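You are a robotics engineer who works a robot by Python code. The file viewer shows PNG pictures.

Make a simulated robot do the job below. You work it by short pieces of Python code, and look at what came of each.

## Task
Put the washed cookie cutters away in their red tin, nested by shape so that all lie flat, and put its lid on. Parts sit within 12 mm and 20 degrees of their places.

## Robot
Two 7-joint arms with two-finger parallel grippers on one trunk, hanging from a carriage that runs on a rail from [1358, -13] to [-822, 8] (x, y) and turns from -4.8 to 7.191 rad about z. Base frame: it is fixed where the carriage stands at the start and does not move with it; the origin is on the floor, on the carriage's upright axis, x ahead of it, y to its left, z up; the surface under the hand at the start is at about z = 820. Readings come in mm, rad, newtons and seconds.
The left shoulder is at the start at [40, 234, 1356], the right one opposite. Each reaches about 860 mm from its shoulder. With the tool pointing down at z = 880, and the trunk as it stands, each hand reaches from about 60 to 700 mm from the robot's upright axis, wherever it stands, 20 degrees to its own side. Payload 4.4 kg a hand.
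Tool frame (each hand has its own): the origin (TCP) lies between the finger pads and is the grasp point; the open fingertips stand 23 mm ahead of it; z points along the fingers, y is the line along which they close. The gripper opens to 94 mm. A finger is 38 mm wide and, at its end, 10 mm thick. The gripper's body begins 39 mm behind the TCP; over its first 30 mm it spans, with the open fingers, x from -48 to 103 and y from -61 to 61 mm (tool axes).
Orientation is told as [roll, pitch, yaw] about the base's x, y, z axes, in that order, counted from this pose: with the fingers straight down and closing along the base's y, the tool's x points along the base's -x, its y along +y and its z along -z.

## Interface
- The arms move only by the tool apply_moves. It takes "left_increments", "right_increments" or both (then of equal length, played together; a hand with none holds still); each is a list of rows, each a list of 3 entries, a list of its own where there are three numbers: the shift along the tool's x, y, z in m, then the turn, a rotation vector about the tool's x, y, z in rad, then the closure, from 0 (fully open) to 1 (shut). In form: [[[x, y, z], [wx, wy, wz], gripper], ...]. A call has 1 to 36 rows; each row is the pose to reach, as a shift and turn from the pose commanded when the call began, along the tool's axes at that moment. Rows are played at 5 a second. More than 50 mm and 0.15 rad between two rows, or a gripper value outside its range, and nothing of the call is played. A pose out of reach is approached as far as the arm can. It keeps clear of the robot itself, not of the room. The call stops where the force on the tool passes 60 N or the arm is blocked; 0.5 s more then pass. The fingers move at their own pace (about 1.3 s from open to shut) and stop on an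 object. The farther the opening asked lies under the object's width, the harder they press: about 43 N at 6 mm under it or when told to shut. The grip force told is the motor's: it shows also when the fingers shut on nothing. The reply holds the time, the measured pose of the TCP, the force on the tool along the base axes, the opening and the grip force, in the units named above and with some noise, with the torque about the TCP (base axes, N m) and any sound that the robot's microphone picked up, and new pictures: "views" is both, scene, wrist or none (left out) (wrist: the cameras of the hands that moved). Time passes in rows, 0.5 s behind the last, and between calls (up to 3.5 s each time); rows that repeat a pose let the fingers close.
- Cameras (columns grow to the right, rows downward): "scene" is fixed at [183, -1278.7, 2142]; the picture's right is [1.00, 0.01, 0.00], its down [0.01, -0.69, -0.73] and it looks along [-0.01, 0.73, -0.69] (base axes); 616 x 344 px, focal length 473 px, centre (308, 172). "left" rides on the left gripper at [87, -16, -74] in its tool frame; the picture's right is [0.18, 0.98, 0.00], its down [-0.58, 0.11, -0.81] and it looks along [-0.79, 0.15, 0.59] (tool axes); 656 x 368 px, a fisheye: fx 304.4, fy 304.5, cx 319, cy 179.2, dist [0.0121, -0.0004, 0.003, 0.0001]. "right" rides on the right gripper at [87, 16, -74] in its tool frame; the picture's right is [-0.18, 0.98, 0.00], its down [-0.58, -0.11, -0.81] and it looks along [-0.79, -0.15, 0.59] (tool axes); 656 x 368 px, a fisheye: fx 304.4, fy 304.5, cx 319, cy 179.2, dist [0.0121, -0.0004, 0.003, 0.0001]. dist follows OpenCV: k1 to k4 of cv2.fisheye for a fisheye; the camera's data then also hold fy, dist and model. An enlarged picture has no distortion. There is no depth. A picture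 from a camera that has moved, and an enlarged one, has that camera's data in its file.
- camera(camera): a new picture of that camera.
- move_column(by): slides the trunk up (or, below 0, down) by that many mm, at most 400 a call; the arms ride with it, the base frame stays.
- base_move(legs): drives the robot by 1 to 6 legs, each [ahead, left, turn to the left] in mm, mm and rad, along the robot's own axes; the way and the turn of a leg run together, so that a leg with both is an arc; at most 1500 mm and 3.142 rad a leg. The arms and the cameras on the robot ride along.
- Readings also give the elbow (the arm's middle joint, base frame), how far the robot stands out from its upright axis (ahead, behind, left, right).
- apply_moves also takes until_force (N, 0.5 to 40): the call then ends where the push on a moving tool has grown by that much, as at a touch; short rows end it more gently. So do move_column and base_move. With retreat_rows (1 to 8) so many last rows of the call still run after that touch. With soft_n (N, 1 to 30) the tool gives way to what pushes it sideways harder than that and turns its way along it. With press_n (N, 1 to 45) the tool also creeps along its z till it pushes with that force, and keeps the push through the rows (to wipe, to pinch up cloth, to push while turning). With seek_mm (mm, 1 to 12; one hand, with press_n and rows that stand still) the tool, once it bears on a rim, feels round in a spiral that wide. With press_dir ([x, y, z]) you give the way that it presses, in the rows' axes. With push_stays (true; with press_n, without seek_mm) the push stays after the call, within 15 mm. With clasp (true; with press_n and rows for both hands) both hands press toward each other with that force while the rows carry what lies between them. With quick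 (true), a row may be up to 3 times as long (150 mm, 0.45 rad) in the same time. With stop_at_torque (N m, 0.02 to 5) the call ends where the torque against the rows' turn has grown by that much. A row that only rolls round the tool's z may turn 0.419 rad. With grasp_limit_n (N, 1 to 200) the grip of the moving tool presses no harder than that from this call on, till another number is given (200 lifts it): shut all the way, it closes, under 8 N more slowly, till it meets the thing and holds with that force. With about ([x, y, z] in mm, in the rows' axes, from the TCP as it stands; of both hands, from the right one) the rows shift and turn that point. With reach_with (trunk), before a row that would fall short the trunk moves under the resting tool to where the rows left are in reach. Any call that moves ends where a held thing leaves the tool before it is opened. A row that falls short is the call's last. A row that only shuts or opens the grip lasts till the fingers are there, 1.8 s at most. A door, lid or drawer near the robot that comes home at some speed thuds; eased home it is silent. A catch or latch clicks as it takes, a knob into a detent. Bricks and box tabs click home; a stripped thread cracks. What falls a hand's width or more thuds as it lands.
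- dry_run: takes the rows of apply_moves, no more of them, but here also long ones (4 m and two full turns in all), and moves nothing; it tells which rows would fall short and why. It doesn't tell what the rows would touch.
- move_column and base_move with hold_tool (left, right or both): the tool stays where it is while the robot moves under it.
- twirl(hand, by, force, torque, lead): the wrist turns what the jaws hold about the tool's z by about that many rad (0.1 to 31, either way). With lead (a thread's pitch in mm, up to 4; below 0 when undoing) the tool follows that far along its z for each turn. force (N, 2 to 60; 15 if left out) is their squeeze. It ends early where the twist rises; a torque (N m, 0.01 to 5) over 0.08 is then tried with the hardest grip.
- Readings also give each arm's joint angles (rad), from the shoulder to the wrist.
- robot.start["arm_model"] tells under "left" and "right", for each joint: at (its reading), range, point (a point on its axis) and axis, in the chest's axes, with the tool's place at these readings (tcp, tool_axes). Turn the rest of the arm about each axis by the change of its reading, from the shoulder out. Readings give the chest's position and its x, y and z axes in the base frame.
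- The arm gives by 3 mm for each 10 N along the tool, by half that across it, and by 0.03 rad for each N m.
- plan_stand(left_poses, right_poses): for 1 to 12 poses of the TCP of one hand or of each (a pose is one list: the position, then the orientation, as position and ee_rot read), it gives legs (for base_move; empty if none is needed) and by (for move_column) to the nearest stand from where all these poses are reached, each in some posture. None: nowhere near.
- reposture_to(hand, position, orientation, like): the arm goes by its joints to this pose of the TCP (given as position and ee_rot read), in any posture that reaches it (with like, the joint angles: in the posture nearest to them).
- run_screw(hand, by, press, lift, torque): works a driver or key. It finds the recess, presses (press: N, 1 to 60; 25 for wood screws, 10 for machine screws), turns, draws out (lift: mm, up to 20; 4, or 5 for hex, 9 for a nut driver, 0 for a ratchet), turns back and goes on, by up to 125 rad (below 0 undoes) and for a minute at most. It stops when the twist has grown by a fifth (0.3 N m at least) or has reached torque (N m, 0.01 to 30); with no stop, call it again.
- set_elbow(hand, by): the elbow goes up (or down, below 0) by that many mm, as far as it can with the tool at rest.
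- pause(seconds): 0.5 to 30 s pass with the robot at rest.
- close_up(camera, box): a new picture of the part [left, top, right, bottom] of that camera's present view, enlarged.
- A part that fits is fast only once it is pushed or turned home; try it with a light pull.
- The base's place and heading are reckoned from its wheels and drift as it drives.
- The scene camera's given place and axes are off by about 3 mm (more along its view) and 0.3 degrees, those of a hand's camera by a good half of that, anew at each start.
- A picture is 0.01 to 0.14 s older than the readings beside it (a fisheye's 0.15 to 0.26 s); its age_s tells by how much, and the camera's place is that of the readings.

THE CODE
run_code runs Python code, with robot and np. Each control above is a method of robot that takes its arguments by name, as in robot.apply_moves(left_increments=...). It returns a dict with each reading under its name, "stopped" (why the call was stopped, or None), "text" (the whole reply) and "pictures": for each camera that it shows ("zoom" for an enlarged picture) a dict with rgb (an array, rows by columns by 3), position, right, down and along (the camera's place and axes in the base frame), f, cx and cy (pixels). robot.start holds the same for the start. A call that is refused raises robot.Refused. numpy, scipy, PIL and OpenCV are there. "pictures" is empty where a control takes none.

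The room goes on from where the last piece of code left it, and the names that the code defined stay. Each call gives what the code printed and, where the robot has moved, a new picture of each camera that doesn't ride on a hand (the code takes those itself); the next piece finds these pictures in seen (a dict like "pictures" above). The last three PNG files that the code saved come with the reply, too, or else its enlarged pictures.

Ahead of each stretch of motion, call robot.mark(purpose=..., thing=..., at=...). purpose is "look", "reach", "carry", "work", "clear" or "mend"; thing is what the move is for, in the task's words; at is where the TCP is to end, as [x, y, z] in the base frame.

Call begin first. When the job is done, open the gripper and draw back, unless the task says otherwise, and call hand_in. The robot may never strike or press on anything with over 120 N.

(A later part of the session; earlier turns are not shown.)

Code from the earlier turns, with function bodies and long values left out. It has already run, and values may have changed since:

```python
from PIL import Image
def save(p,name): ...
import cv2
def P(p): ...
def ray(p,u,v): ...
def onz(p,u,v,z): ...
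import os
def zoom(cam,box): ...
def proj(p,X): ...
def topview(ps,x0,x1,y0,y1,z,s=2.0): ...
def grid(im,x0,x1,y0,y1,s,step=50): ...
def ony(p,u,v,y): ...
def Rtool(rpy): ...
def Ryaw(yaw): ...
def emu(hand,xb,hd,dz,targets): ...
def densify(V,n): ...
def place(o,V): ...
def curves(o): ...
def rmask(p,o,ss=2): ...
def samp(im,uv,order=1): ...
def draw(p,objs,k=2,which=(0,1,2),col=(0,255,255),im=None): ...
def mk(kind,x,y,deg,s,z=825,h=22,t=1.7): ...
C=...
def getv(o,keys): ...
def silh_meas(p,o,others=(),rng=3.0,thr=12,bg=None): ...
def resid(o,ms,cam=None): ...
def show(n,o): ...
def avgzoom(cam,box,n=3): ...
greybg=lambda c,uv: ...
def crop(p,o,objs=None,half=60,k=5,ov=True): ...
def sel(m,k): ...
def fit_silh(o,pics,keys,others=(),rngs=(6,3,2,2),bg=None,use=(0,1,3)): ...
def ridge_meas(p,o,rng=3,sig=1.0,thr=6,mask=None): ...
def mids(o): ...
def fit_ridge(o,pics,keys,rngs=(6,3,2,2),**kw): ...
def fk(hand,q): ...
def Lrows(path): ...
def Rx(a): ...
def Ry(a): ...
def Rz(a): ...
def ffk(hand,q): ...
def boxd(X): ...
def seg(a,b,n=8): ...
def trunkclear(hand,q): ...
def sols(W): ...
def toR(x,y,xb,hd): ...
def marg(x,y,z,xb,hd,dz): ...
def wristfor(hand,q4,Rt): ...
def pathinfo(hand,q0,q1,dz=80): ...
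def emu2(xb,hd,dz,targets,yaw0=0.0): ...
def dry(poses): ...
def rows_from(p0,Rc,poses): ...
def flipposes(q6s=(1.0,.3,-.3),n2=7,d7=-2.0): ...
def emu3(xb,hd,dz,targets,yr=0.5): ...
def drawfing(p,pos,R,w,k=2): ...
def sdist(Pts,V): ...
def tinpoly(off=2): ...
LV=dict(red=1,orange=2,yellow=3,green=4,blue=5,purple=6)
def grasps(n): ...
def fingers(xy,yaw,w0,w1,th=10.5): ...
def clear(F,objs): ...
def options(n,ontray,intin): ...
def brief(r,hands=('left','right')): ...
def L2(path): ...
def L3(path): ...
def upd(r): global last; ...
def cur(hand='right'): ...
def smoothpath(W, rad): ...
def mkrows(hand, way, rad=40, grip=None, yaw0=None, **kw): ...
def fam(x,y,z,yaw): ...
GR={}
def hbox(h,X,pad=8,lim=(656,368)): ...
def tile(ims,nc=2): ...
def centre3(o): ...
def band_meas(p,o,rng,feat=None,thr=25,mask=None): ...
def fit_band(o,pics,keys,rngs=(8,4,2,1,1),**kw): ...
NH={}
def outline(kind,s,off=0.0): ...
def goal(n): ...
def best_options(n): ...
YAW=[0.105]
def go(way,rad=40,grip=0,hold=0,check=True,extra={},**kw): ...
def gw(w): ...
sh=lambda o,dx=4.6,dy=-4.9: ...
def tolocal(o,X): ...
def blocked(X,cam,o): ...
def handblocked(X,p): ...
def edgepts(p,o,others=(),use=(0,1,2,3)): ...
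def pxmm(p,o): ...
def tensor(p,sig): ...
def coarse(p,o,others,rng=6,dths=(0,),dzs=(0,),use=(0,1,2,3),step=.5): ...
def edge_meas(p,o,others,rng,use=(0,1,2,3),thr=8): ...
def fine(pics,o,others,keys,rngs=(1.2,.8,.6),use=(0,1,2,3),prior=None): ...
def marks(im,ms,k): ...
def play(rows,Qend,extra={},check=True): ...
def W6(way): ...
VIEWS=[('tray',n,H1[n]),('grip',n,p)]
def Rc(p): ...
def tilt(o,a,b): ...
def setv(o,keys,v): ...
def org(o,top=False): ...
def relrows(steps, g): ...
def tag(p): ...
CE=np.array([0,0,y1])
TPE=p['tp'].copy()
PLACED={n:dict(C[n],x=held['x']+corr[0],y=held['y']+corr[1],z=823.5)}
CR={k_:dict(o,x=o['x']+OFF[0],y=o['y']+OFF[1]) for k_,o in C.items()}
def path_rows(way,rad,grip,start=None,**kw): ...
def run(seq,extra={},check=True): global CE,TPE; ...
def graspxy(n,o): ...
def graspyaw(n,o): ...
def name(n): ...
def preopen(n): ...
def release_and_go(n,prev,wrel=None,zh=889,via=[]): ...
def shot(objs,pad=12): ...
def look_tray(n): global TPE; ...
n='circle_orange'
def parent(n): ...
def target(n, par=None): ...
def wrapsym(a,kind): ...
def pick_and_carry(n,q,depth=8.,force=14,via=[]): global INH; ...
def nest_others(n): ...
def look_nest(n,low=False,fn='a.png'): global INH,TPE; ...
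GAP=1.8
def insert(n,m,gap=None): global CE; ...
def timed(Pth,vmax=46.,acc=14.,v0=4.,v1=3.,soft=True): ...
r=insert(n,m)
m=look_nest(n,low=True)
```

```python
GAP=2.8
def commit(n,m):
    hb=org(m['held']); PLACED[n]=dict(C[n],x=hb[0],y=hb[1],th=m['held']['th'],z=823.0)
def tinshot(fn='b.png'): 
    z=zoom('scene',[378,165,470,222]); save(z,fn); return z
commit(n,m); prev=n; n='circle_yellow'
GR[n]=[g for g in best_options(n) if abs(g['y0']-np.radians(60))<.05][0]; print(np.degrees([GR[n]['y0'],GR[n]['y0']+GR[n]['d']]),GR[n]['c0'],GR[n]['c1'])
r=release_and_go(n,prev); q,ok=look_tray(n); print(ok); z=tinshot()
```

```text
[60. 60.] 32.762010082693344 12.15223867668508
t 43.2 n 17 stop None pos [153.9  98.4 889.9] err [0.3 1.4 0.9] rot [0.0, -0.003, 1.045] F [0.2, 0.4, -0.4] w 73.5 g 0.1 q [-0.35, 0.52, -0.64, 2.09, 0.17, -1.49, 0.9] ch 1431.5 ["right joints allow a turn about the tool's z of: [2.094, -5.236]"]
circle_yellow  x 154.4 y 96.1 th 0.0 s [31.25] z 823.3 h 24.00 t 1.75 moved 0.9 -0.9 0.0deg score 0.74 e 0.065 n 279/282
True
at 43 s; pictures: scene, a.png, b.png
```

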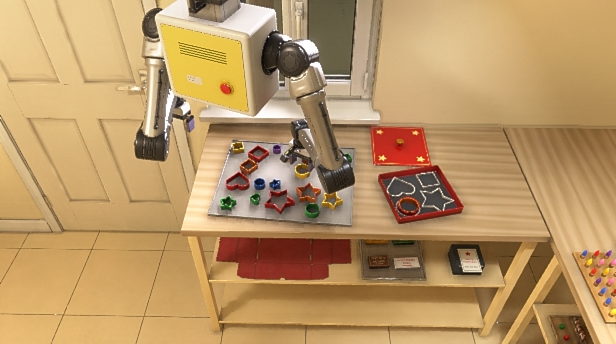

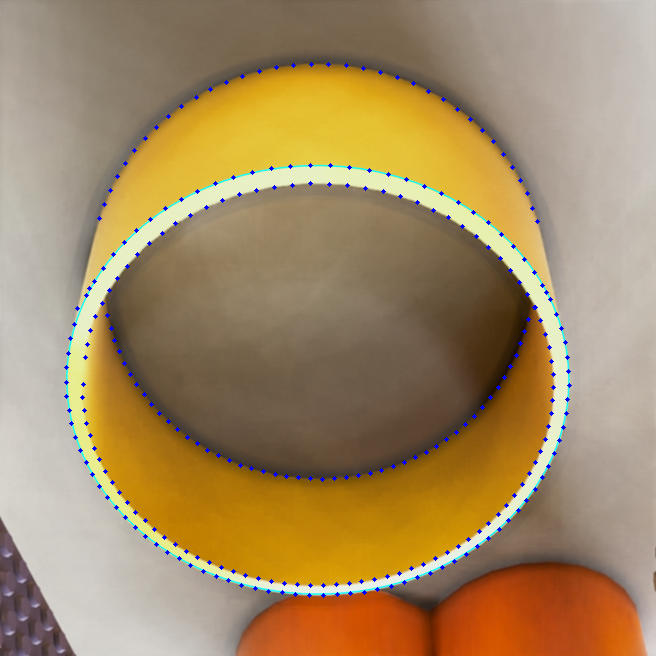

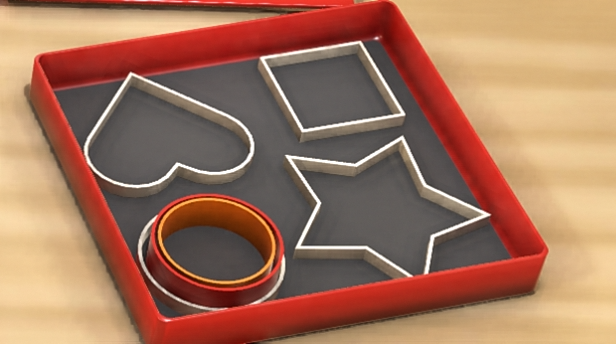

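```python
hk=np.array([29.6,26.28,71.59])/29.6
for m_ in C:
    k,c=m_.split('_'); i=LV[c]-1
    s=dict(circle=[40.29-4.6*i],square=[31.25-4.6*i],star=[59.7-8.91*i,(59.7-8.91*i)*.56],heart=list(hk*(24.9-4.57*i)))[k]
    for D in(C,CR,PLACED):
        if m_ in D: D[m_]['s']=list(s)
def look_nest(n,low=False,fn='a.png'):
    global TPE,INH
    k=C[n]['kind']; par=parent(n); tp,tR=cur(); c=tp+tR@INH['loc']; rot=[] if k=='circle' else ['th']; oth=nest_others(n); big=oth[min(1,len(oth)-1)]
    held=dict(C[n],x=c[0],y=c[1],z=c[2]-24,th=INH['dth']+YAW[0])
    p=shot([held,dict(big,z=big['z']+big['h']-5,h=5)],8); TPE=p['tp'].copy(); c=p['tp']+p['tR']@INH['loc']; held.update(x=c[0],y=c[1],z=c[2]-24)
    held,s,=coarse(p,held,oth if low else [],rng=1 if low else 3,dzs=(0,) if low else (-1.5,0,1.5),dths=(0,) if k=='circle' or low else (-.06,-.03,0,.03,.06))
    held.update(a=0,b=0); held,ms,e=fine([p],held,oth if low else [],['x','y','z','a','b']+rot,prior=dict(a=(0,.1),b=(0,.1)))
    INH=dict(loc=(org(held,True)-p['tp'])@p['tR'],dth=held['th']-np.arctan2(-p['tR'][1,0],-p['tR'][0,0]))
    print('held tool',INH['loc'].round(1),'tilt %.1f %.1f deg'%(np.degrees(held['a']/100),np.degrees(held['b']/100)),'bottom z %.1f score %.2f e %.3f n %d/%d'%(org(held)[2],s,e,len(ms[0]['uv']),ms[0]['tot']))
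    zr=None; fits=[]; sh_=np.zeros(2)
    for o in ([par] if par is big else [big,par]):
        occ=[held]+[dict(a,x=a['x']+sh_[0],y=a['y']+sh_[1]) for a in oth if a is not o]; o1=dict(o,x=o['x']+sh_[0],y=o['y']+sh_[1],z=zr or o['z'])
        use=(0,2,3) if o is par else (0,2)
        q,s2=coarse(p,o1,occ,rng=2 if low else 2.5,dzs=(0,) if zr else (-1,0,1),dths=(0,) if k=='circle' else (-.03,-.015,0,.015,.03),use=use)
        q,ms2,e2=fine([p],q,occ,['x','y','z']+rot,use=use,prior=dict(z=(zr,.25)) if zr else None); zr=q['z']; fits.append(q); sh_=np.array([q['x']-o['x'],q['y']-o['y']])
        print(' ring x %.1f y %.1f z %.1f th %.1f moved %.1f %.1f %.1fdeg score %.2f e %.3f n %d/%d'%(q['x'],q['y'],q['z'],np.degrees(q['th']),q['x']-o['x'],q['y']-o['y'],np.degrees(q['th']-o['th']),s2,e2,len(ms2[0]['uv']),ms2[0]['tot']))
    save({'rgb':marks(draw(p,[held]+fits,1,which=(0,)),ms2,1)},fn); VIEWS.append(('low' if low else 'nest',n,p,held,q))
    hb=org(held); g=target(n,q); dth=0 if k=='circle' else wrapsym(g['th']-held['th'],k)
    clr=(-sdist(curves(held)[1][:,:2],place(q,outline(k,q['s'],q['t'])))).min()
    print('to go %.1f %.1f %.1fdeg, clearance now %.1f, tips over rim %.1f'%(g['x']-hb[0],g['y']-hb[1],np.degrees(dth),clr,p['tp'][2]-24-q['z']-q['h']))
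    ok=s>.42 and s2>.42 and e<.13 and e2<.13 and abs(q['z']-823)<2.5 and np.hypot(held['a'],held['b'])<5
    return dict(p=p,held=held,par=q,g=g,dth=dth,ok=ok,clr=clr)
q,ok=look_tray(n)
r=pick_and_carry(n,q,depth=7); m=look_nest(n); print(m['ok'])
if m['ok']:
    r=insert(n,m); m=look_nest(n,low=True,fn='b.png'); print(m['ok'])
```

```text
circle_yellow  x 154.2 y 95.8 th 0.0 s [31.09] z 824.0 h 24.00 t 1.75 moved 0.6 -1.2 0.0deg score 0.75 e 0.067 n 280/283
t 45.6 n 6 stop None pos [154.5  94.2 863.2] err [ 0.3 -1.6 -0.8] rot [0.002, -0.003, 1.045] F [-0.9, 0.5, -0.4] w 60.6 g 11.4 q [-0.35, 0.5, -0.65, 2.0, 0.15, -1.41, 0.89] ch 1431.5 ["right joints allow a turn about the tool's z of: [2.094, -5.236]"]
t 49.1 n 16 stop None pos [547.3 -89.  895.1] err [-2.3  0.9  0.1] rot [0.002, -0.001, 1.045] F [0.6, -0.2, 0.3] w 60.6 g 12.1 q [-0.76, 1.28, -0.19, 1.52, 1.28, -0.61, 0.14] ch 1431.6 ["right joints allow a turn about the tool's z of: [5.236, -3.142]"]
held tool [-0.2  0.  13.7] tilt -0.0 0.2 deg bottom z 857.5 score 0.68 e 0.045 n 252/254
 ring x 549.7 y -90.8 z 821.6 th 0.0 moved 0.4 0.3 0.0deg score 0.67 e 0.068 n 138/138
 ring x 549.3 y -89.9 z 821.9 th -9.4 moved -0.3 -0.0 0.0deg score 0.68 e 0.078 n 205/207
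to go 0.9 -0.8 0.0deg, clearance now 1.6, tips over rim 25.3
True
t 50.7 n 6 stop None pos [550.5 -90.9 872.3] err [ 1.2 -0.8  0.6] rot [0.002, -0.003, 1.045] F [-0.2, 0.1, -0.4] w 60.6 g 11.9 q [-0.66, 1.2, -0.24, 1.44, 1.26, -0.64, 0.07] ch 1431.6 ["right joints allow a turn about the tool's z of: [5.236, -3.142]"]
held tool [-0.2  0.1 13.6] tilt -0.0 0.2 deg bottom z 834.9 score 0.70 e 0.064 n 223/225
 ring x 550.1 y -90.6 z 822.3 th 0.0 moved 0.8 0.5 0.0deg score 0.66 e 0.066 n 65/65
 ring x 549.5 y -89.9 z 822.9 th -9.4 moved 0.2 0.0 0.0deg score 0.66 e 0.057 n 103/103
to go -0.7 0.2 0.0deg, clearance now 2.1, tips over rim 1.6
True
at 51 s; pictures: scene, a.png, b.png
```

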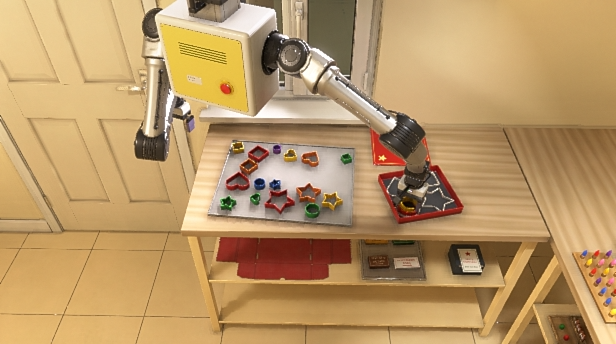

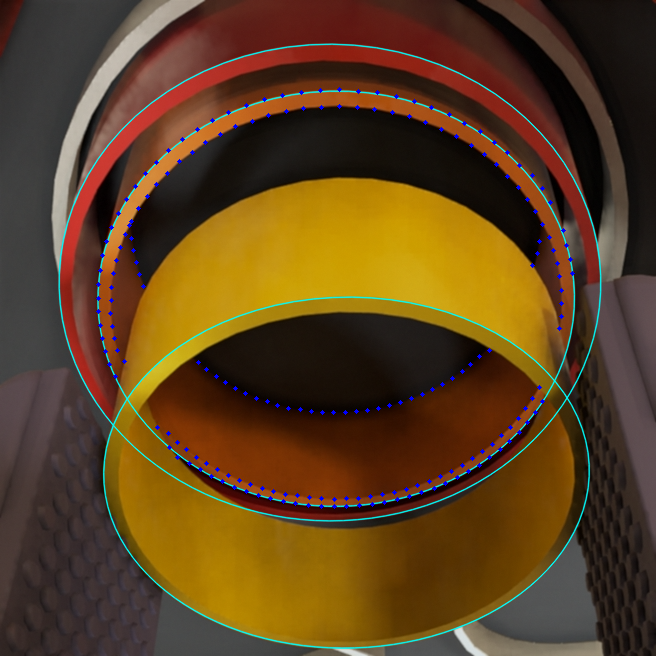

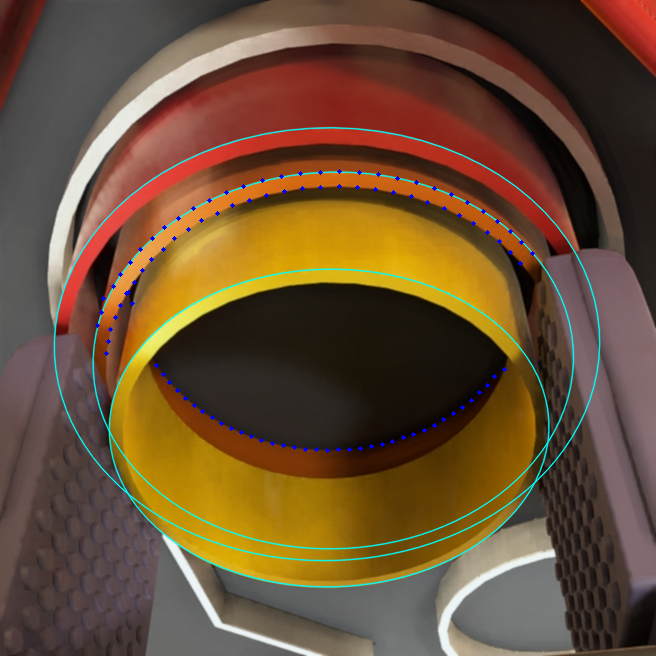

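```python
for D in(PLACED,NH):
    for o in D.values(): o['z']=822.4
def commit(n,m):
    hb=org(m['held']); PLACED[n]=dict(C[n],x=hb[0],y=hb[1],th=m['held']['th'],z=822.4)
def choose(n,y0=None,y1=None):
    op=best_options(n)
    if y0 is not None: op=[g for g in op if abs(np.degrees(g['y0'])-y0)<4]
    if y1 is not None: op=[g for g in op if abs(np.degrees(g['y0']+g['d'])-y1)<4]
    GR[n]=op[0]; print(n,'yaws',np.degrees([GR[n]['y0'],GR[n]['y0']+GR[n]['d']]).round(),'w %.1f clear %.1f %.1f'%(GR[n]['w'],GR[n]['c0'],GR[n]['c1']))
def small(fn,k=.6): return cv2.resize(np.array(Image.open(fn)),None,fx=k,fy=k,interpolation=cv2.INTER_AREA)
def step(nx,depth=6.5,wrel=None,upto=9,**kw):
    global n,m,q,r,prev
    assert m['ok'] and m['clr']>0
    commit(n,m); prev=n; n=nx; choose(n,**kw); m=dict(ok=False)
    r=release_and_go(n,prev,wrel); q,ok=look_tray(n); tinshot('t.png'); ims=[small('a.png')]; os.remove('a.png')
    try:
        if not ok or upto<2: print('stopped at tray',ok); return
        q=dict(q,z=(q['z']+2*825.0)/3)
        r=pick_and_carry(n,q,depth=depth); m=look_nest(n); ims.append(small('a.png')); os.remove('a.png')
        if not m['ok'] or upto<3: print('stopped at hover',m['ok']); return
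        r=insert(n,m); m=look_nest(n,low=True); ims.append(small('a.png')); os.remove('a.png'); print('ok',m['ok'])
    finally: save(tile(ims,len(ims)),'u.png')
step('circle_green',y0=60,y1=60)
```

```text
circle_green yaws [60. 60.] w 53.0 clear 20.0 15.6
t 54.4 n 15 stop None pos [ 194.3 -114.9  888.4] err [ 0.4  1.2 -0.6] rot [-0.003, -0.004, 1.046] F [0.4, -0.9, -0.3] w 63.9 g 0.2 q [-1.03, 0.67, -0.28, 2.15, 0.08, -1.0, 0.8] ch 1431.9 ["right joints allow a turn about the tool's z of: [2.269, -5.236]"]
circle_green   x 193.5 y -114.4 th 0.0 s [26.49] z 824.1 h 24.00 t 1.75 moved -0.4 1.8 0.0deg score 0.67 e 0.046 n 276/278
t 57.1 n 6 stop None pos [ 193.5 -114.9  865.2] err [-0.  -0.5  0. ] rot [-0.003, -0.002, 1.046] F [0.5, 0.1, -0.3] w 51.5 g 11.6 q [-0.98, 0.65, -0.31, 2.08, 0.08, -0.96, 0.78] ch 1431.9 ["right joints allow a turn about the tool's z of: [2.269, -5.236]"]
t 60.1 n 14 stop None pos [550.7 -91.6 895.2] err [ 0.5 -1.5  0.3] rot [-0.003, -0.002, 1.046] F [0.2, -0.1, -0.3] w 51.5 g 11.6 q [-0.76, 1.3, -0.21, 1.52, 1.29, -0.59, 0.14] ch 1431.3 ["right joints allow a turn about the tool's z of: [5.236, -3.142]"]
held tool [ 0.4  0.1 15.8] tilt -0.1 0.2 deg bottom z 855.1 score 0.68 e 0.028 n 249/249
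 ring x 550.0 y -90.8 z 821.4 th 0.0 moved 0.7 0.3 0.0deg score 0.68 e 0.071 n 88/88
 ring x 550.6 y -89.3 z 822.0 th 0.0 moved 0.4 0.7 0.0deg score 0.69 e 0.082 n 155/158
to go 0.7 2.5 0.0deg, clearance now 0.2, tips over rim 24.9
t 61.6 n 6 stop None pos [551.  -89.3 871.8] err [ 0.1 -0.2 -0. ] rot [-0.003, -0.002, 1.046] F [-0.6, -0.3, -0.1] w 51.5 g 11.6 q [-0.64, 1.21, -0.26, 1.44, 1.26, -0.64, 0.08] ch 1431.3 ["right joints allow a turn about the tool's z of: [5.236, -3.142]"]
held tool [ 0.2  0.1 16. ] tilt 0.0 0.0 deg bottom z 831.4 score 0.64 e 0.050 n 214/215
 ring x 550.8 y -91.6 z 820.8 th 0.0 moved 1.5 -0.5 0.0deg score 0.63 e 0.077 n 76/76
 ring x 551.3 y -90.2 z 821.5 th 0.0 moved 0.7 -0.9 0.0deg score 0.68 e 0.068 n 97/97
to go 0.3 -1.0 0.0deg, clearance now 1.8, tips over rim 1.9
ok True
at 62 s; pictures: scene, t.png, u.png
```

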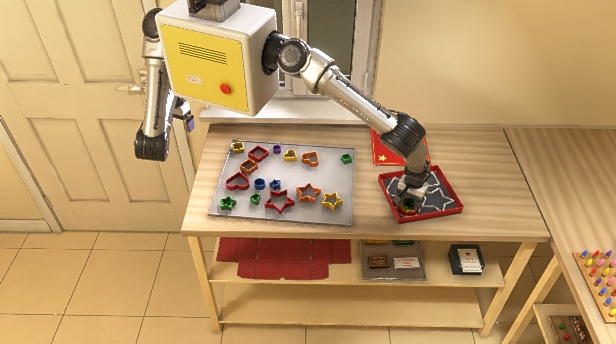

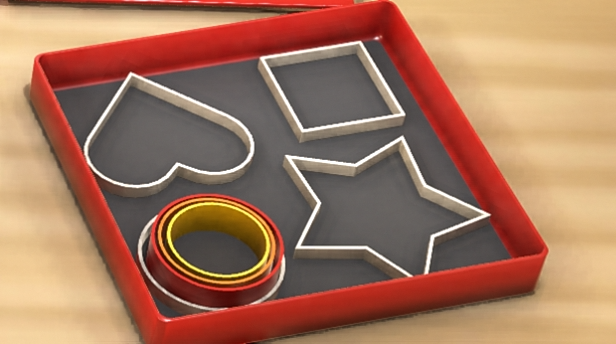

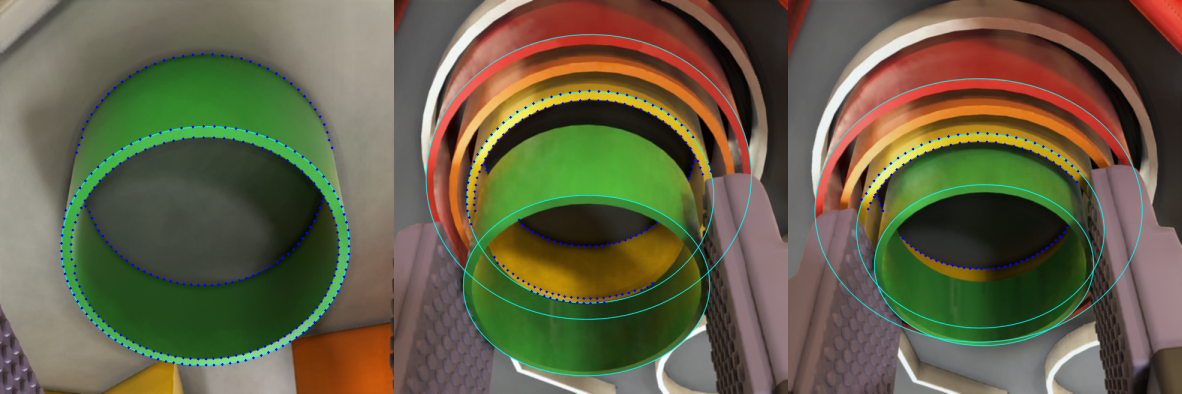

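```python
step('circle_blue',y0=30,y1=50)
```

```text
circle_blue yaws [30. 50.] w 43.8 clear 11.2 20.9
t 66.5 n 20 stop None pos [-15.9  24.3 887.3] err [-2.6  2.8 -1.7] rot [-0.003, -0.003, 0.523] F [0.1, -1.1, 0.0] w 54.4 g 0.1 q [-0.71, 0.15, -0.71, 2.04, -0.35, -1.41, 1.35] ch 1431.8 ["right joints allow a turn about the tool's z of: [1.047, -6.109]"]
circle_blue    x -14.1 y 21.8 th 0.0 s [21.89] z 825.9 h 24.00 t 1.75 moved -0.7 0.3 0.0deg score 0.72 e 0.037 n 276/276
t 69.2 n 6 stop None pos [-13.7  22.8 866.9] err [0.4 1.  1.1] rot [-0.003, -0.003, 0.523] F [0.6, -0.3, 0.0] w 42.9 g 12.6 q [-0.7, 0.15, -0.7, 1.97, -0.34, -1.35, 1.36] ch 1431.8 ["right joints allow a turn about the tool's z of: [1.047, -6.109]"]
t 73.2 n 19 stop None pos [552.3 -91.1 894.4] err [ 1.3 -1.9 -0.5] rot [-0.001, -0.003, 0.869] F [0.1, -0.6, -0.6] w 42.9 g 12.6 q [-0.78, 1.26, -0.15, 1.51, 1.28, -0.63, 0.28] ch 1432.0 ["right joints allow a turn about the tool's z of: [5.061, -3.316]"]
held tool [ 0.1  0.2 16.9] tilt 0.2 0.3 deg bottom z 853.9 score 0.67 e 0.031 n 245/246
 ring x 550.0 y -90.3 z 821.0 th 0.0 moved 0.7 0.8 0.0deg score 0.67 e 0.066 n 99/99
 ring x 550.3 y -88.1 z 822.2 th -0.1 moved -0.7 1.1 0.0deg score 0.61 e 0.082 n 140/141
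to go -1.5 3.1 0.0deg, clearance now -0.6, tips over rim 24.6
t 74.7 n 6 stop None pos [550.5 -90.1 872.2] err [-0.1 -1.9  0.2] rot [-0.001, -0.003, 0.869] F [0.7, 0.5, -0.3] w 42.9 g 12.8 q [-0.66, 1.18, -0.21, 1.45, 1.24, -0.66, 0.24] ch 1432.0 ["right joints allow a turn about the tool's z of: [5.061, -3.316]"]
held tool [ 0.1  0.2 16.9] tilt 0.2 0.2 deg bottom z 831.9 score 0.67 e 0.056 n 207/208
 ring x 550.8 y -90.7 z 822.4 th 0.0 moved 1.5 0.5 0.0deg score 0.71 e 0.067 n 114/114
 ring x 552.2 y -87.1 z 823.7 th -0.1 moved 1.9 1.0 0.0deg score 0.63 e 0.205 n 55/57
to go 1.9 2.4 0.0deg, clearance now -0.3, tips over rim 1.1
ok False
at 75 s; pictures: scene, t.png, u.png
```

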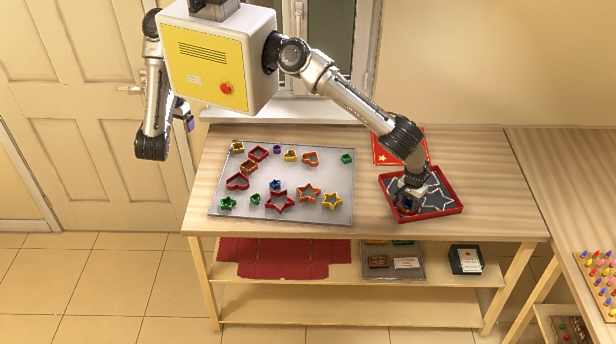

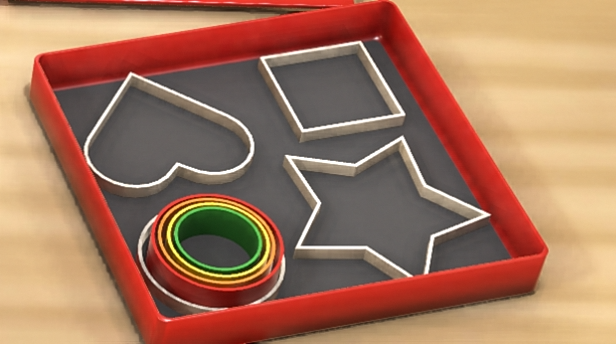

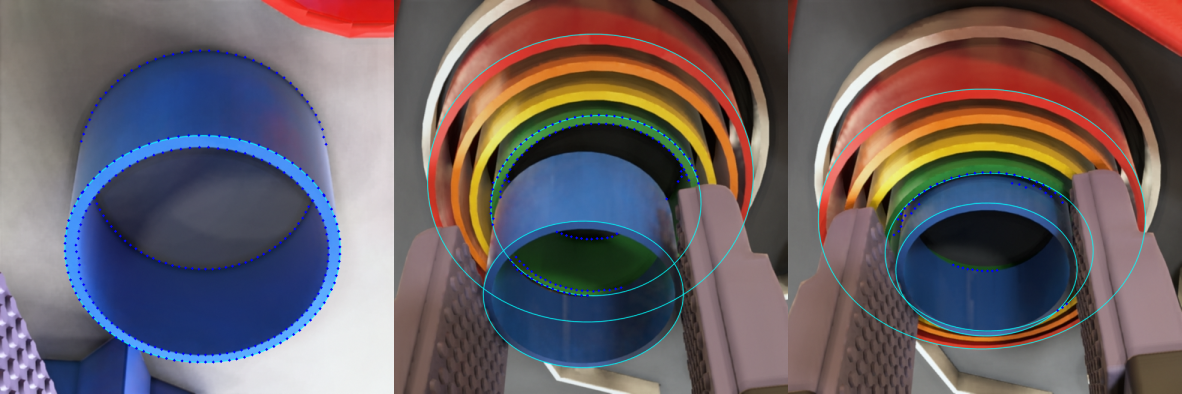

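```python
save({'rgb':m['p']['rgb']},'a.png')
for v in VIEWS:
    if v[0]=='nest' and v[1] in('circle_green','circle_blue'):
        p=v[2]; held=v[3]; names=[k for k in PLACED if LV[k.split('_')[1]]<LV[v[1].split('_')[1]]]; zr=None; out=[]
        for k in names:
            occ=[held]+[PLACED[a] for a in names if a!=k]; o=dict(PLACED[k],z=zr or 821.5)
            o,s=coarse(p,o,occ,rng=1.5,use=(0,2)); o,ms,e=fine([p],o,occ,['x','y','t']+(['z'] if zr is None else ['s0']),use=(0,2)); zr=o['z']
            out.append('%s mid %.2f t %.2f e %.3f xy %.1f %.1f'%(k[7:],o['s'][0]-o['t']/2,o['t'],e,o['x'],o['y']))
        print(zr,out)
        o,ms,e=fine([p],held,[],['x','y','z','t','h']); print('held h',o['h'],o['t'])
for v in VIEWS:
    if v[0]=='tray' and len(v)>3:
        o,ms,e=fine([v[2]],dict(v[3],z=825),[],['x','y','s0','t','h'],rngs=(1.5,1,.6)); print(v[1],'mid %.2f t %.2f h %.2f'%(o['s'][0]-o['t']/2,o['t'],o['h']))
```

```text
821.463001431689 ['red mid 39.36 t 1.86 e 0.051 xy 549.9 -90.9', 'orange mid 34.85 t 1.90 e 0.040 xy 549.7 -89.8', 'yellow mid 30.36 t 1.92 e 0.029 xy 550.9 -89.0']
held h 23.913724371581207 1.8096783744731302
821.1735296008262 ['red mid 39.36 t 1.87 e 0.053 xy 549.9 -90.4', 'orange mid 34.85 t 1.90 e 0.044 xy 549.6 -89.3', 'yellow mid 30.31 t 1.92 e 0.024 xy 550.8 -88.6', 'green mid 25.81 t 1.93 e 0.023 xy 550.8 -87.6']
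held h 23.894746663303867 1.8189670094392474
circle_orange mid 34.75 t 1.85 h 23.86
circle_yellow mid 30.01 t 1.89 h 23.73
circle_yellow mid 30.01 t 1.89 h 23.73
circle_green mid 25.46 t 1.84 h 23.74
circle_blue mid 21.20 t 1.85 h 23.95
at 75 s; pictures: a.png
```

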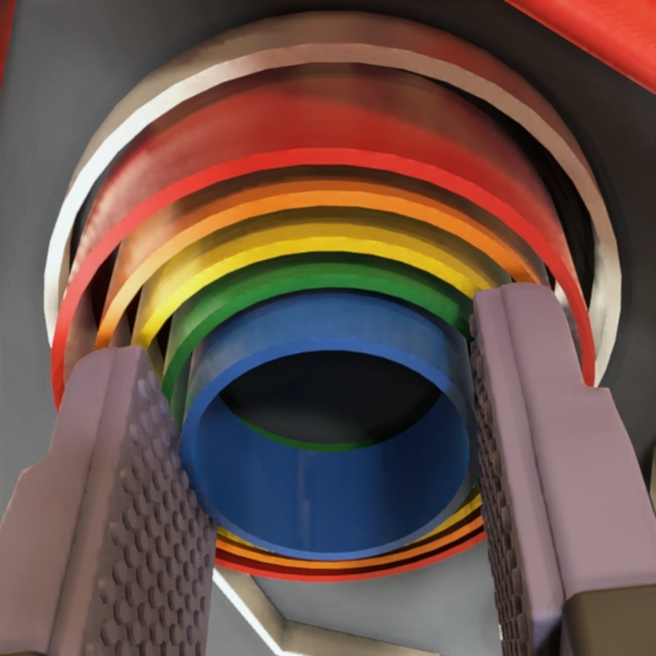

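```python
for m_ in C:
    k,c=m_.split('_'); i=LV[c]-1
    s=dict(circle=[40.29-4.52*i],square=[31.25-4.52*i],star=[59.7-8.85*i,(59.7-8.85*i)*.56],heart=list(hk*(24.9-4.55*i)))[k]
    for D in(C,CR,PLACED):
        if m_ in D: D[m_]['s']=list(s); D[m_]['t']=1.85
def look_nest(n,low=False,fn='a.png'):
    global TPE,INH
    k=C[n]['kind']; par=parent(n); tp,tR=cur(); c=tp+tR@INH['loc']; rot=[] if k=='circle' else ['th']; oth=nest_others(n); big=oth[min(1,len(oth)-1)]
    held=dict(C[n],x=c[0],y=c[1],z=c[2]-24,th=INH['dth']+YAW[0])
    p=shot([held,dict(big,z=big['z']+big['h']-5,h=5)],8); TPE=p['tp'].copy(); c=p['tp']+p['tR']@INH['loc']; held.update(x=c[0],y=c[1],z=c[2]-24,th=INH['dth']+np.arctan2(-p['tR'][1,0],-p['tR'][0,0]))
    held,s,=coarse(p,held,oth if low else [],rng=.5 if low else 3,dzs=(0,) if low else (-1.5,0,1.5),dths=(0,) if k=='circle' or low else (-.06,-.03,0,.03,.06))
    held.update(a=0,b=0); held,ms,e=fine([p],held,oth if low else [],['x','y','z','a','b']+rot,prior=dict(a=(0,.1),b=(0,.1)))
    INH=dict(loc=(org(held,True)-p['tp'])@p['tR'],dth=held['th']-np.arctan2(-p['tR'][1,0],-p['tR'][0,0]))
    print('held tool',INH['loc'].round(1),'tilt %.1f %.1f deg'%(np.degrees(held['a']/100),np.degrees(held['b']/100)),'bottom z %.1f score %.2f e %.3f n %d/%d'%(org(held)[2],s,e,len(ms[0]['uv']),ms[0]['tot']))
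    zr=None; fits=[]; sh_=np.zeros(2)
    for o in ([par] if par is big else [big,par]):
        occ=[held]+[dict(a,x=a['x']+sh_[0],y=a['y']+sh_[1]) for a in oth if a is not o]; o1=dict(o,x=o['x']+sh_[0],y=o['y']+sh_[1],z=zr or o['z'])
        use=(0,2,3) if o is par else (0,2)
        q,s2=coarse(p,o1,occ,rng=(.5 if zr else 2) if low else 2.5,dzs=(0,) if zr else (-1,0,1),dths=(0,) if k=='circle' else (-.03,-.015,0,.015,.03),use=use)
        q,ms2,e2=fine([p],q,occ,['x','y']+([] if zr else ['z'])+rot,use=use); zr=q['z']; fits.append(q); sh_=np.array([q['x']-o['x'],q['y']-o['y']])
        print(' ring x %.1f y %.1f z %.1f th %.1f moved %.1f %.1f %.1fdeg score %.2f e %.3f n %d/%d'%(q['x'],q['y'],q['z'],np.degrees(q['th']),q['x']-o['x'],q['y']-o['y'],np.degrees(q['th']-o['th']),s2,e2,len(ms2[0]['uv']),ms2[0]['tot']))
    save({'rgb':marks(draw(p,[held]+fits,1,which=(0,)),ms2,1)},fn); VIEWS.append(('low' if low else 'nest',n,p,held,q))
    hb=org(held); g=target(n,q); dth=0 if k=='circle' else wrapsym(g['th']-held['th'],k)
    clr=(-sdist(curves(held)[1][:,:2],place(q,outline(k,q['s'],q['t'])))).min()
    print('to go %.1f %.1f %.1fdeg, clearance now %.1f, tips over rim %.1f'%(g['x']-hb[0],g['y']-hb[1],np.degrees(dth),clr,p['tp'][2]-24-q['z']-q['h']))
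    ok=s>.42 and s2>.42 and e<.13 and e2<.15 and abs(q['z']-822)<2.5 and np.hypot(held['a'],held['b'])<5
    return dict(p=p,held=held,par=q,g=g,dth=dth,ok=ok,clr=clr)
for k,xy in zip(['red','orange','yellow','green'],[(550,-90.6),(549.7,-89.5),(550.9,-88.8),(550.9,-87.8)]): PLACED['circle_'+k].update(x=xy[0],y=xy[1])
for D in(PLACED,NH):
    for o in D.values(): o['z']=822.0
m=look_nest(n,low=True); print(m['ok'])
if m['ok'] and m['clr']>0: step('circle_purple',y0=70,y1=70)
```

```text
held tool [-0.8  0.  17.9] tilt -0.1 0.4 deg bottom z 831.0 score 0.65 e 0.037 n 204/206
 ring x 550.7 y -90.7 z 822.5 th 0.0 moved 0.7 -0.1 0.0deg score 0.69 e 0.046 n 113/113
 ring x 551.6 y -88.0 z 822.5 th -0.1 moved 0.7 -0.2 0.0deg score 0.59 e 0.042 n 83/83
to go 0.8 1.0 0.0deg, clearance now 1.4, tips over rim 2.3
True
circle_purple yaws [70. 70.] w 35.4 clear 10.0 21.2
t 79.7 n 21 stop None pos [ 43.4 230.9 886.6] err [ 1.1  1.2 -2.4] rot [-0.006, 0.001, 1.218] F [-1.3, -0.8, 1.0] w 45.8 g 0.0 q [-0.01, 0.19, -0.89, 1.79, 0.11, -1.64, 0.86] ch 1432.0 ["right joints allow a turn about the tool's z of: [1.571, -5.236]"]
circle_purple  x 44.8 y 227.6 th 0.0 s [17.69] z 822.7 h 24.00 t 1.85 moved 2.6 -2.1 0.0deg score 0.70 e 0.025 n 270/270
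stopped at tray False
at 80 s; pictures: scene, t.png, u.png
```

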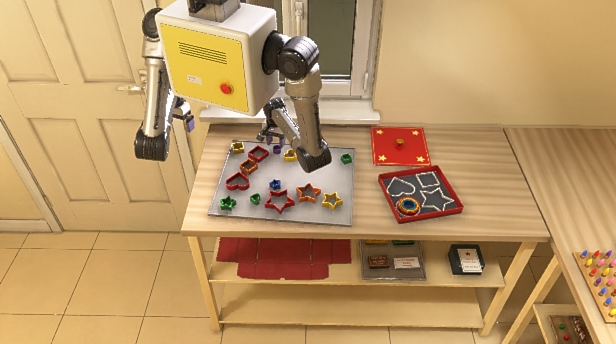

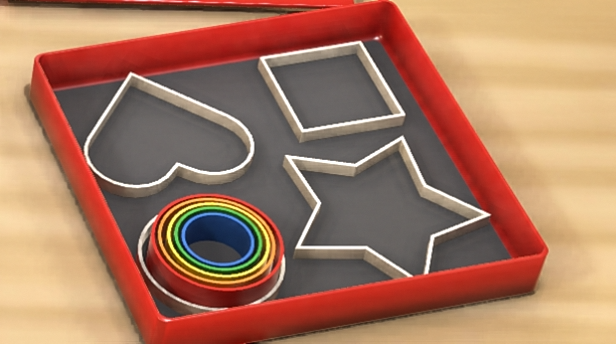

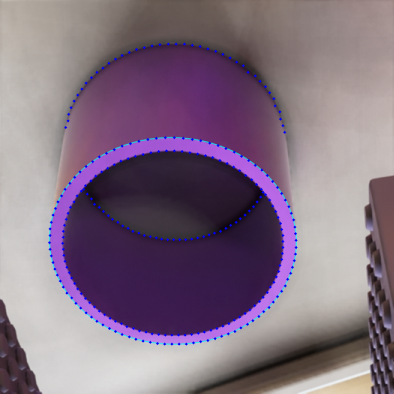

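```python
p=VIEWS[-1][2]
o,ms,e=fine([p],q,[],['x','y','z','s0','t']); show('free size',o); print(e)
for k in ['square_red','heart_yellow','heart_orange']:
    pp=shot([CR[k]]); o,s=coarse(pp,CR[k],[],rng=4,dzs=(-2,-1,0)); o,ms,e=fine([pp],o,[],['x','y','z','th']); show(k,o); print(s,e,len(ms[0]['uv']),o['x']-CR[k]['x'],o['y']-CR[k]['y'])
```

```text
free size      x 44.5 y 227.2 th 0.0 s [17.58] z 823.4 h 24.00 t 1.85 0.014157465175906356
square_red     x -31.6 y 198.1 th 51.4 s [31.25] z 823.2 h 24.00 t 1.85 0.7082661445305649 0.08260373688848266 178 2.0763015254271195 -2.6622588508284935
heart_yellow   x 98.9 y 189.3 th -30.9 s [15.8  14.03 38.21] z 822.5 h 24.00 t 1.85 0.7475249415560252 0.05070319865666167 328 2.4930950225804764 -2.0594689993424424
heart_orange   x 186.2 y 162.7 th 58.9 s [20.35 18.07 49.22] z 822.3 h 24.00 t 1.85 0.671346185311937 0.07663053615836073 291 3.4578182042908168 -2.1308565740515917
at 80 s; pictures: 537_zoom.png, 539_zoom.png, 541_zoom.png
```

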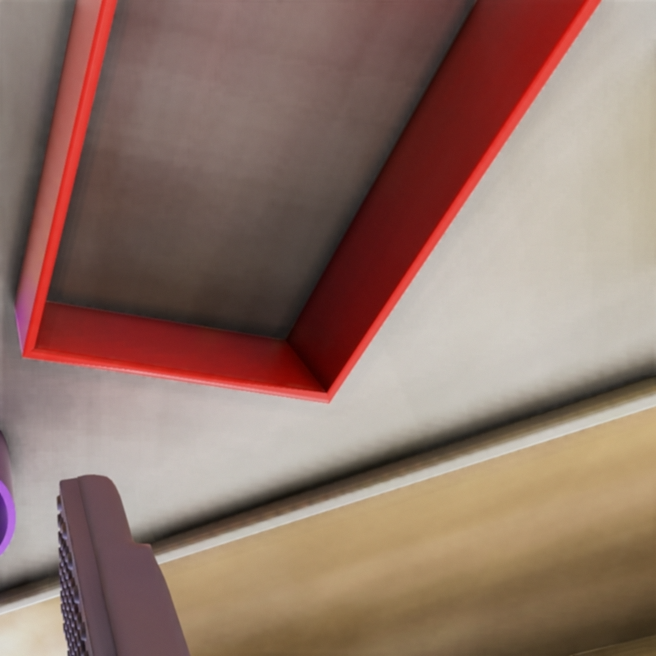

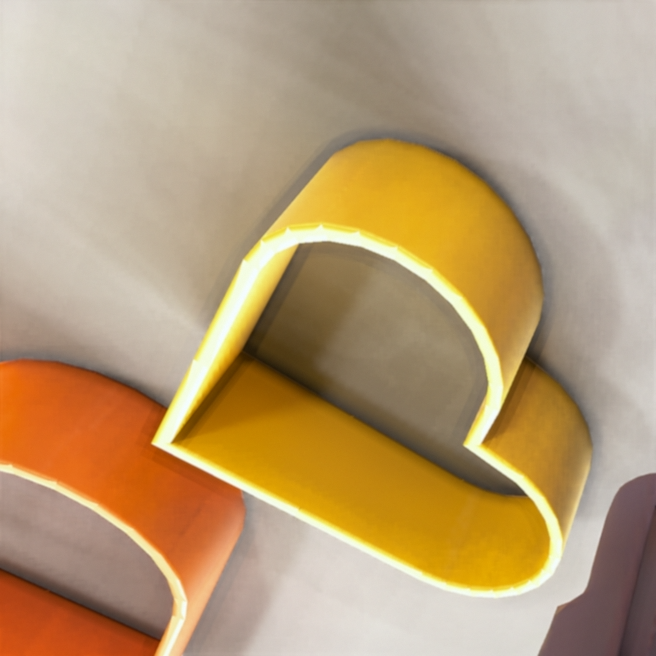

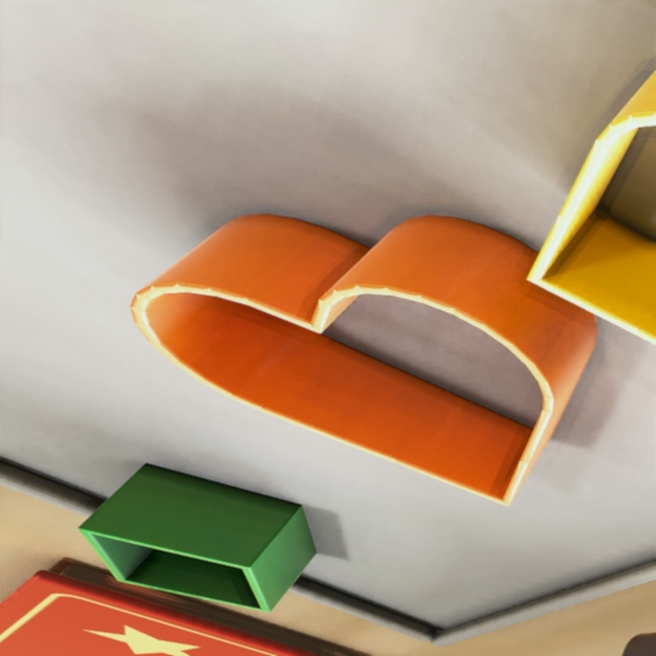

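```python
def finish(depth=6.5,upto=9,ims=None,**kw):
    global m,r
    ims=ims or []
    try:
        r=pick_and_carry(n,dict(q,z=.8*q['z']+.2*824.3),depth=depth,**kw); m=look_nest(n); ims.append(small('a.png')); os.remove('a.png')
        if not m['ok'] or upto<3: print('stopped at hover',m['ok']); return
        r=insert(n,m); m=look_nest(n,low=True); ims.append(small('a.png')); os.remove('a.png'); print('ok',m['ok'])
    finally:
        if ims: save(tile(ims,len(ims)),'u.png')
def step(nx,depth=6.5,wrel=None,upto=9,**kw):
    global n,m,q,r,prev
    assert m['ok'] and m['clr']>0
    commit(n,m); prev=n; n=nx; choose(n,**kw); m=dict(ok=False)
    r=release_and_go(n,prev,wrel); q,ok=look_tray(n); tinshot('t.png'); ok=ok or (LT[0]>.55 and LT[1]<.1 and abs(q['z']-824.3)<2.6)
    if not ok or upto<2: print('stopped at tray',ok); return
    ims=[small('a.png')]; os.remove('a.png'); finish(depth,upto,ims)
def look_tray(n):
    global TPE,LT
    o=CR[n]; p=shot([o]); TPE=p['tp'].copy()
    oth=[q for k_,q in CR.items() if k_!=n and k_ not in PLACED and np.hypot(q['x']-o['x'],q['y']-o['y'])<120]
    q,s=coarse(p,dict(o,z=824.3),oth,rng=5,dzs=(-1.5,0,1.5),dths=(0,) if o['kind']=='circle' else (-.025,0,.025))
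    q,ms,e=fine([p],q,oth,['x','y','z']+([] if o['kind']=='circle' else ['th'])); LT=(s,e)
    show(n,q); print('moved %.1f %.1f %.1fdeg score %.2f e %.3f n %d/%d'%(q['x']-o['x'],q['y']-o['y'],np.degrees(q['th']-o['th']),s,e,len(ms[0]['uv']),ms[0]['tot']))
    VIEWS.append(('tray',n,p,q)); save({'rgb':marks(draw(p,[q],1,which=(0,)),ms,1)},'a.png')
    return q,(s>.45 and e<.13 and abs(q['z']-824.3)<2)
finish()
```

```text
t 82.4 n 6 stop None pos [ 44.  228.9 865.4] err [-0.8  1.3  1.9] rot [-0.006, 0.001, 1.218] F [0.6, -0.3, 0.7] w 34.1 g 12.4 q [-0.0, 0.2, -0.9, 1.73, 0.12, -1.57, 0.86] ch 1431.4 ["right joints allow a turn about the tool's z of: [1.571, -5.236]"]
t 86.6 n 20 stop None pos [549.6 -89.7 894.4] err [-1.3 -0.7 -0.5] rot [0.0, -0.001, 1.219] F [0.2, -0.3, 0.1] w 34.1 g 12.7 q [-0.67, 1.36, -0.38, 1.52, 1.33, -0.52, 0.01] ch 1431.7 ["right joints allow a turn about the tool's z of: [5.411, -2.967]"]
held tool [ 1.1 -0.  16. ] tilt -0.0 0.5 deg bottom z 855.0 score 0.63 e 0.022 n 230/232
 ring x 549.7 y -91.3 z 821.5 th 0.0 moved -0.3 -0.7 0.0deg score 0.68 e 0.052 n 105/105
 ring x 550.4 y -89.1 z 821.5 th 19.8 moved -0.5 -0.1 0.0deg score 0.70 e 0.055 n 125/125
to go 1.4 2.1 0.0deg, clearance now 0.1, tips over rim 25.6
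t 88.1 n 6 stop None pos [551.3 -90.8 872.2] err [ 0.4 -2.7  0.9] rot [-0.001, 0.001, 1.219] F [1.0, 0.3, -0.9] w 34.1 g 12.4 q [-0.58, 1.26, -0.4, 1.44, 1.31, -0.57, -0.07] ch 1431.7 ["right joints allow a turn about the tool's z of: [5.411, -2.967]"]
held tool [ 1.2 -0.  15.9] tilt -0.2 0.4 deg bottom z 832.4 score 0.61 e 0.032 n 191/196
 ring x 550.3 y -91.8 z 822.3 th 0.0 moved 0.3 -1.2 0.0deg score 0.71 e 0.050 n 120/120
 ring x 550.9 y -89.7 z 822.3 th 19.8 moved 0.5 -0.5 0.0deg score 0.58 e 0.041 n 77/77
to go -0.1 1.8 0.0deg, clearance now 0.8, tips over rim 2.0
ok True
at 88 s; pictures: scene, u.png
```

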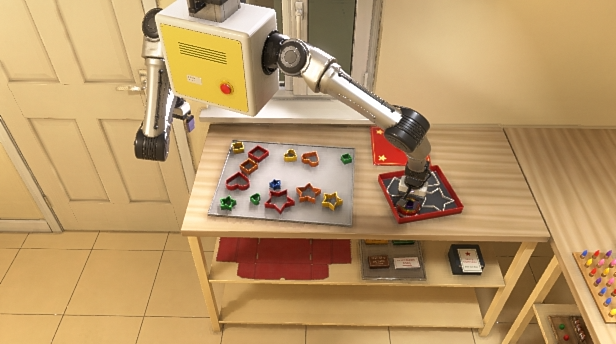

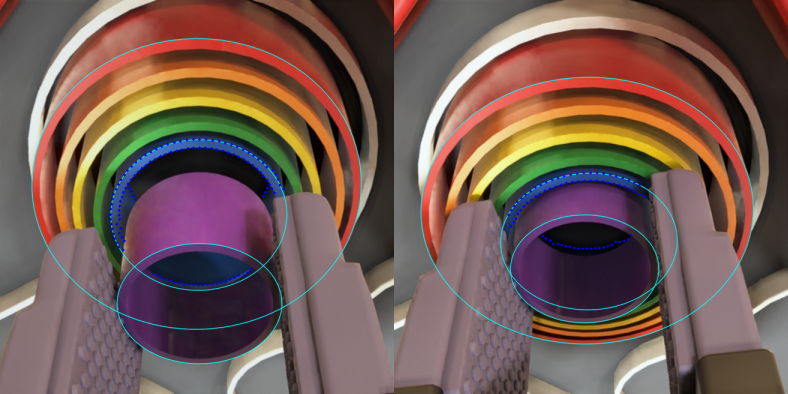

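```python
def grasps(n):
    o=C[n]; s=o['s']; out=[]
    if o['kind']=='circle': out=[((0,0),a,2*s[0]) for a in np.radians(np.arange(0,180,10))]
    if o['kind']=='square': out=[((0,0),a,2*s[0]) for a in (0,np.pi/2)]
    if o['kind']=='star':
        R,r=s; sl=(R*np.cos(np.pi/5)-r)/(R*np.sin(np.pi/5)); no=min(r+18.5*sl,R*np.cos(np.pi/5))
        for k in range(5):
            a=k*2*np.pi/5; u=np.array([np.cos(a),np.sin(a)])
            if n=='star_red': ni=r-1.9; out.append((-u*(no+ni)/2,a,no-ni))
            else: out.append((u*(R-.5-no)/2,a,R-.5+no))
    if o['kind']=='heart':
        r,d,L=s; al=np.arctan2(d,L)+np.arcsin(r/np.hypot(L,d))
        for sg in(1,-1):
            nn=np.array([np.sin(al),sg*np.cos(al)]); tt=np.array([np.cos(al),-sg*np.sin(al)]); f=L*np.sin(al); b=d*np.cos(al)+r
            out.append((nn*(f-b)/2+tt*d*np.sin(al),np.arctan2(nn[1],nn[0]),f+b))
    return out
OFF=np.array([6.3,-9.8])
for k_ in C: CR[k_].update(x=C[k_]['x']+OFF[0],y=C[k_]['y']+OFF[1],z=824.3)
step('star_red',upto=1,y0=79,y1=85)
o=q; F=fingers(graspxy(n,q),graspyaw(n,q),GR[n]['w'],preopen(n),0.1)
im=np.full((500,500,3),255,np.uint8); tr=lambda V:np.round((V-[o['x'],o['y']])*[3,-3]+250).astype(np.int32)
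for off in(0,1.85): cv2.polylines(im,[tr(place(o,outline('star',o['s'],off)))],True,(255,0,0),1)
F=fingers(graspxy(n,q),graspyaw(n,q),preopen(n),preopen(n)); cv2.polylines(im,[tr(F[:32]),tr(F[32:])],True,(0,0,255),1); save({'rgb':im},'b.png')
```

```text
star_red yaws [79. 85.] w 9.7 clear 16.9 21.9
t 92.5 n 19 stop None pos [ 33.6 -56.9 886.2] err [ 0.5  3.8 -2.8] rot [-0.002, -0.002, 1.382] F [0.0, -0.6, -0.3] w 20.4 g 0.0 q [-0.76, 0.46, -0.78, 2.12, -0.28, -1.29, 0.72] ch 1431.7 ["right joints allow a turn about the tool's z of: [1.92, -5.236]"]
star_red       x 70.8 y -66.6 th -10.9 s [59.7  33.43] z 823.1 h 24.00 t 1.85 moved 1.9 0.9 -0.1deg score 0.69 e 0.071 n 250/252
stopped at tray True
at 93 s; pictures: scene, a.png, t.png, b.png
```

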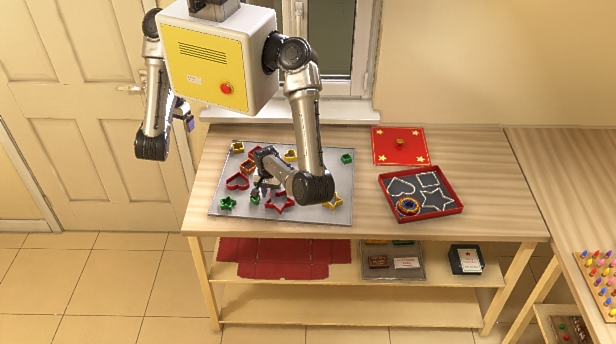

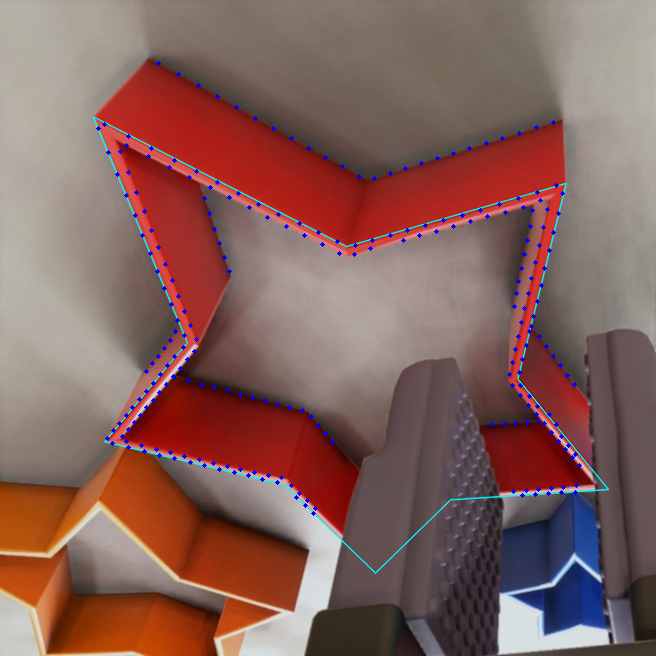

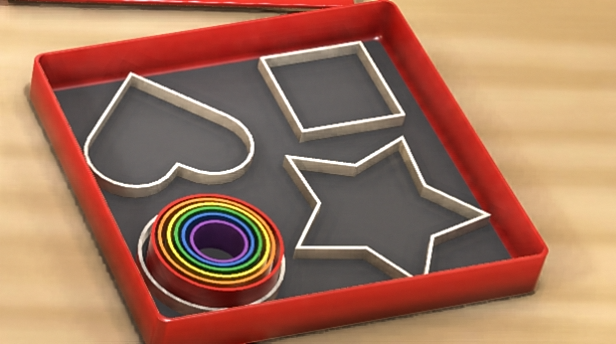

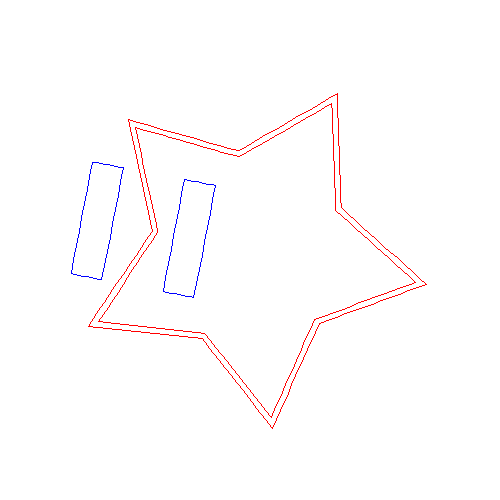

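```python
p=VIEWS[-1][2]
o,ms,e=fine([p],q,[],['x','y','z','th','s0','s1','t'],rngs=(1.5,1.2,.8,.6)); show('free',o); print(e)
o2,ms,e=fine([p],dict(q,z=q['z']+1),[],['x','y','z','th'],rngs=(1.5,1.2,.8,.6)); show('again',o2); print(e)
for k in ['star_orange','star_blue']:
    pp=shot([CR[k]]); o,s=coarse(pp,CR[k],[q],rng=4,dzs=(-2,-1,0)); o,ms,e=fine([pp],o,[q],['x','y','z','th']); show(k,o); print(s,e,len(ms[0]['uv']))
save({'rgb':draw(p,[o2],2,which=(0,2))},'a.png')
```

```text
free           x 70.8 y -66.6 th -10.9 s [59.66 33.45] z 823.0 h 24.00 t 1.80 0.07795597610688856
again          x 70.8 y -66.6 th -10.9 s [59.7  33.43] z 823.1 h 24.00 t 1.85 0.07063064282739978
star_orange    x 180.0 y -25.7 th 85.1 s [50.85 28.48] z 823.0 h 24.00 t 1.85 0.7143523487338843 0.07958027803614787 274
star_blue      x 51.5 y 20.4 th -33.3 s [24.3  13.61] z 823.0 h 24.00 t 1.85 0.7340235236352429 0.09161602310836249 142
at 93 s; pictures: a.png
```

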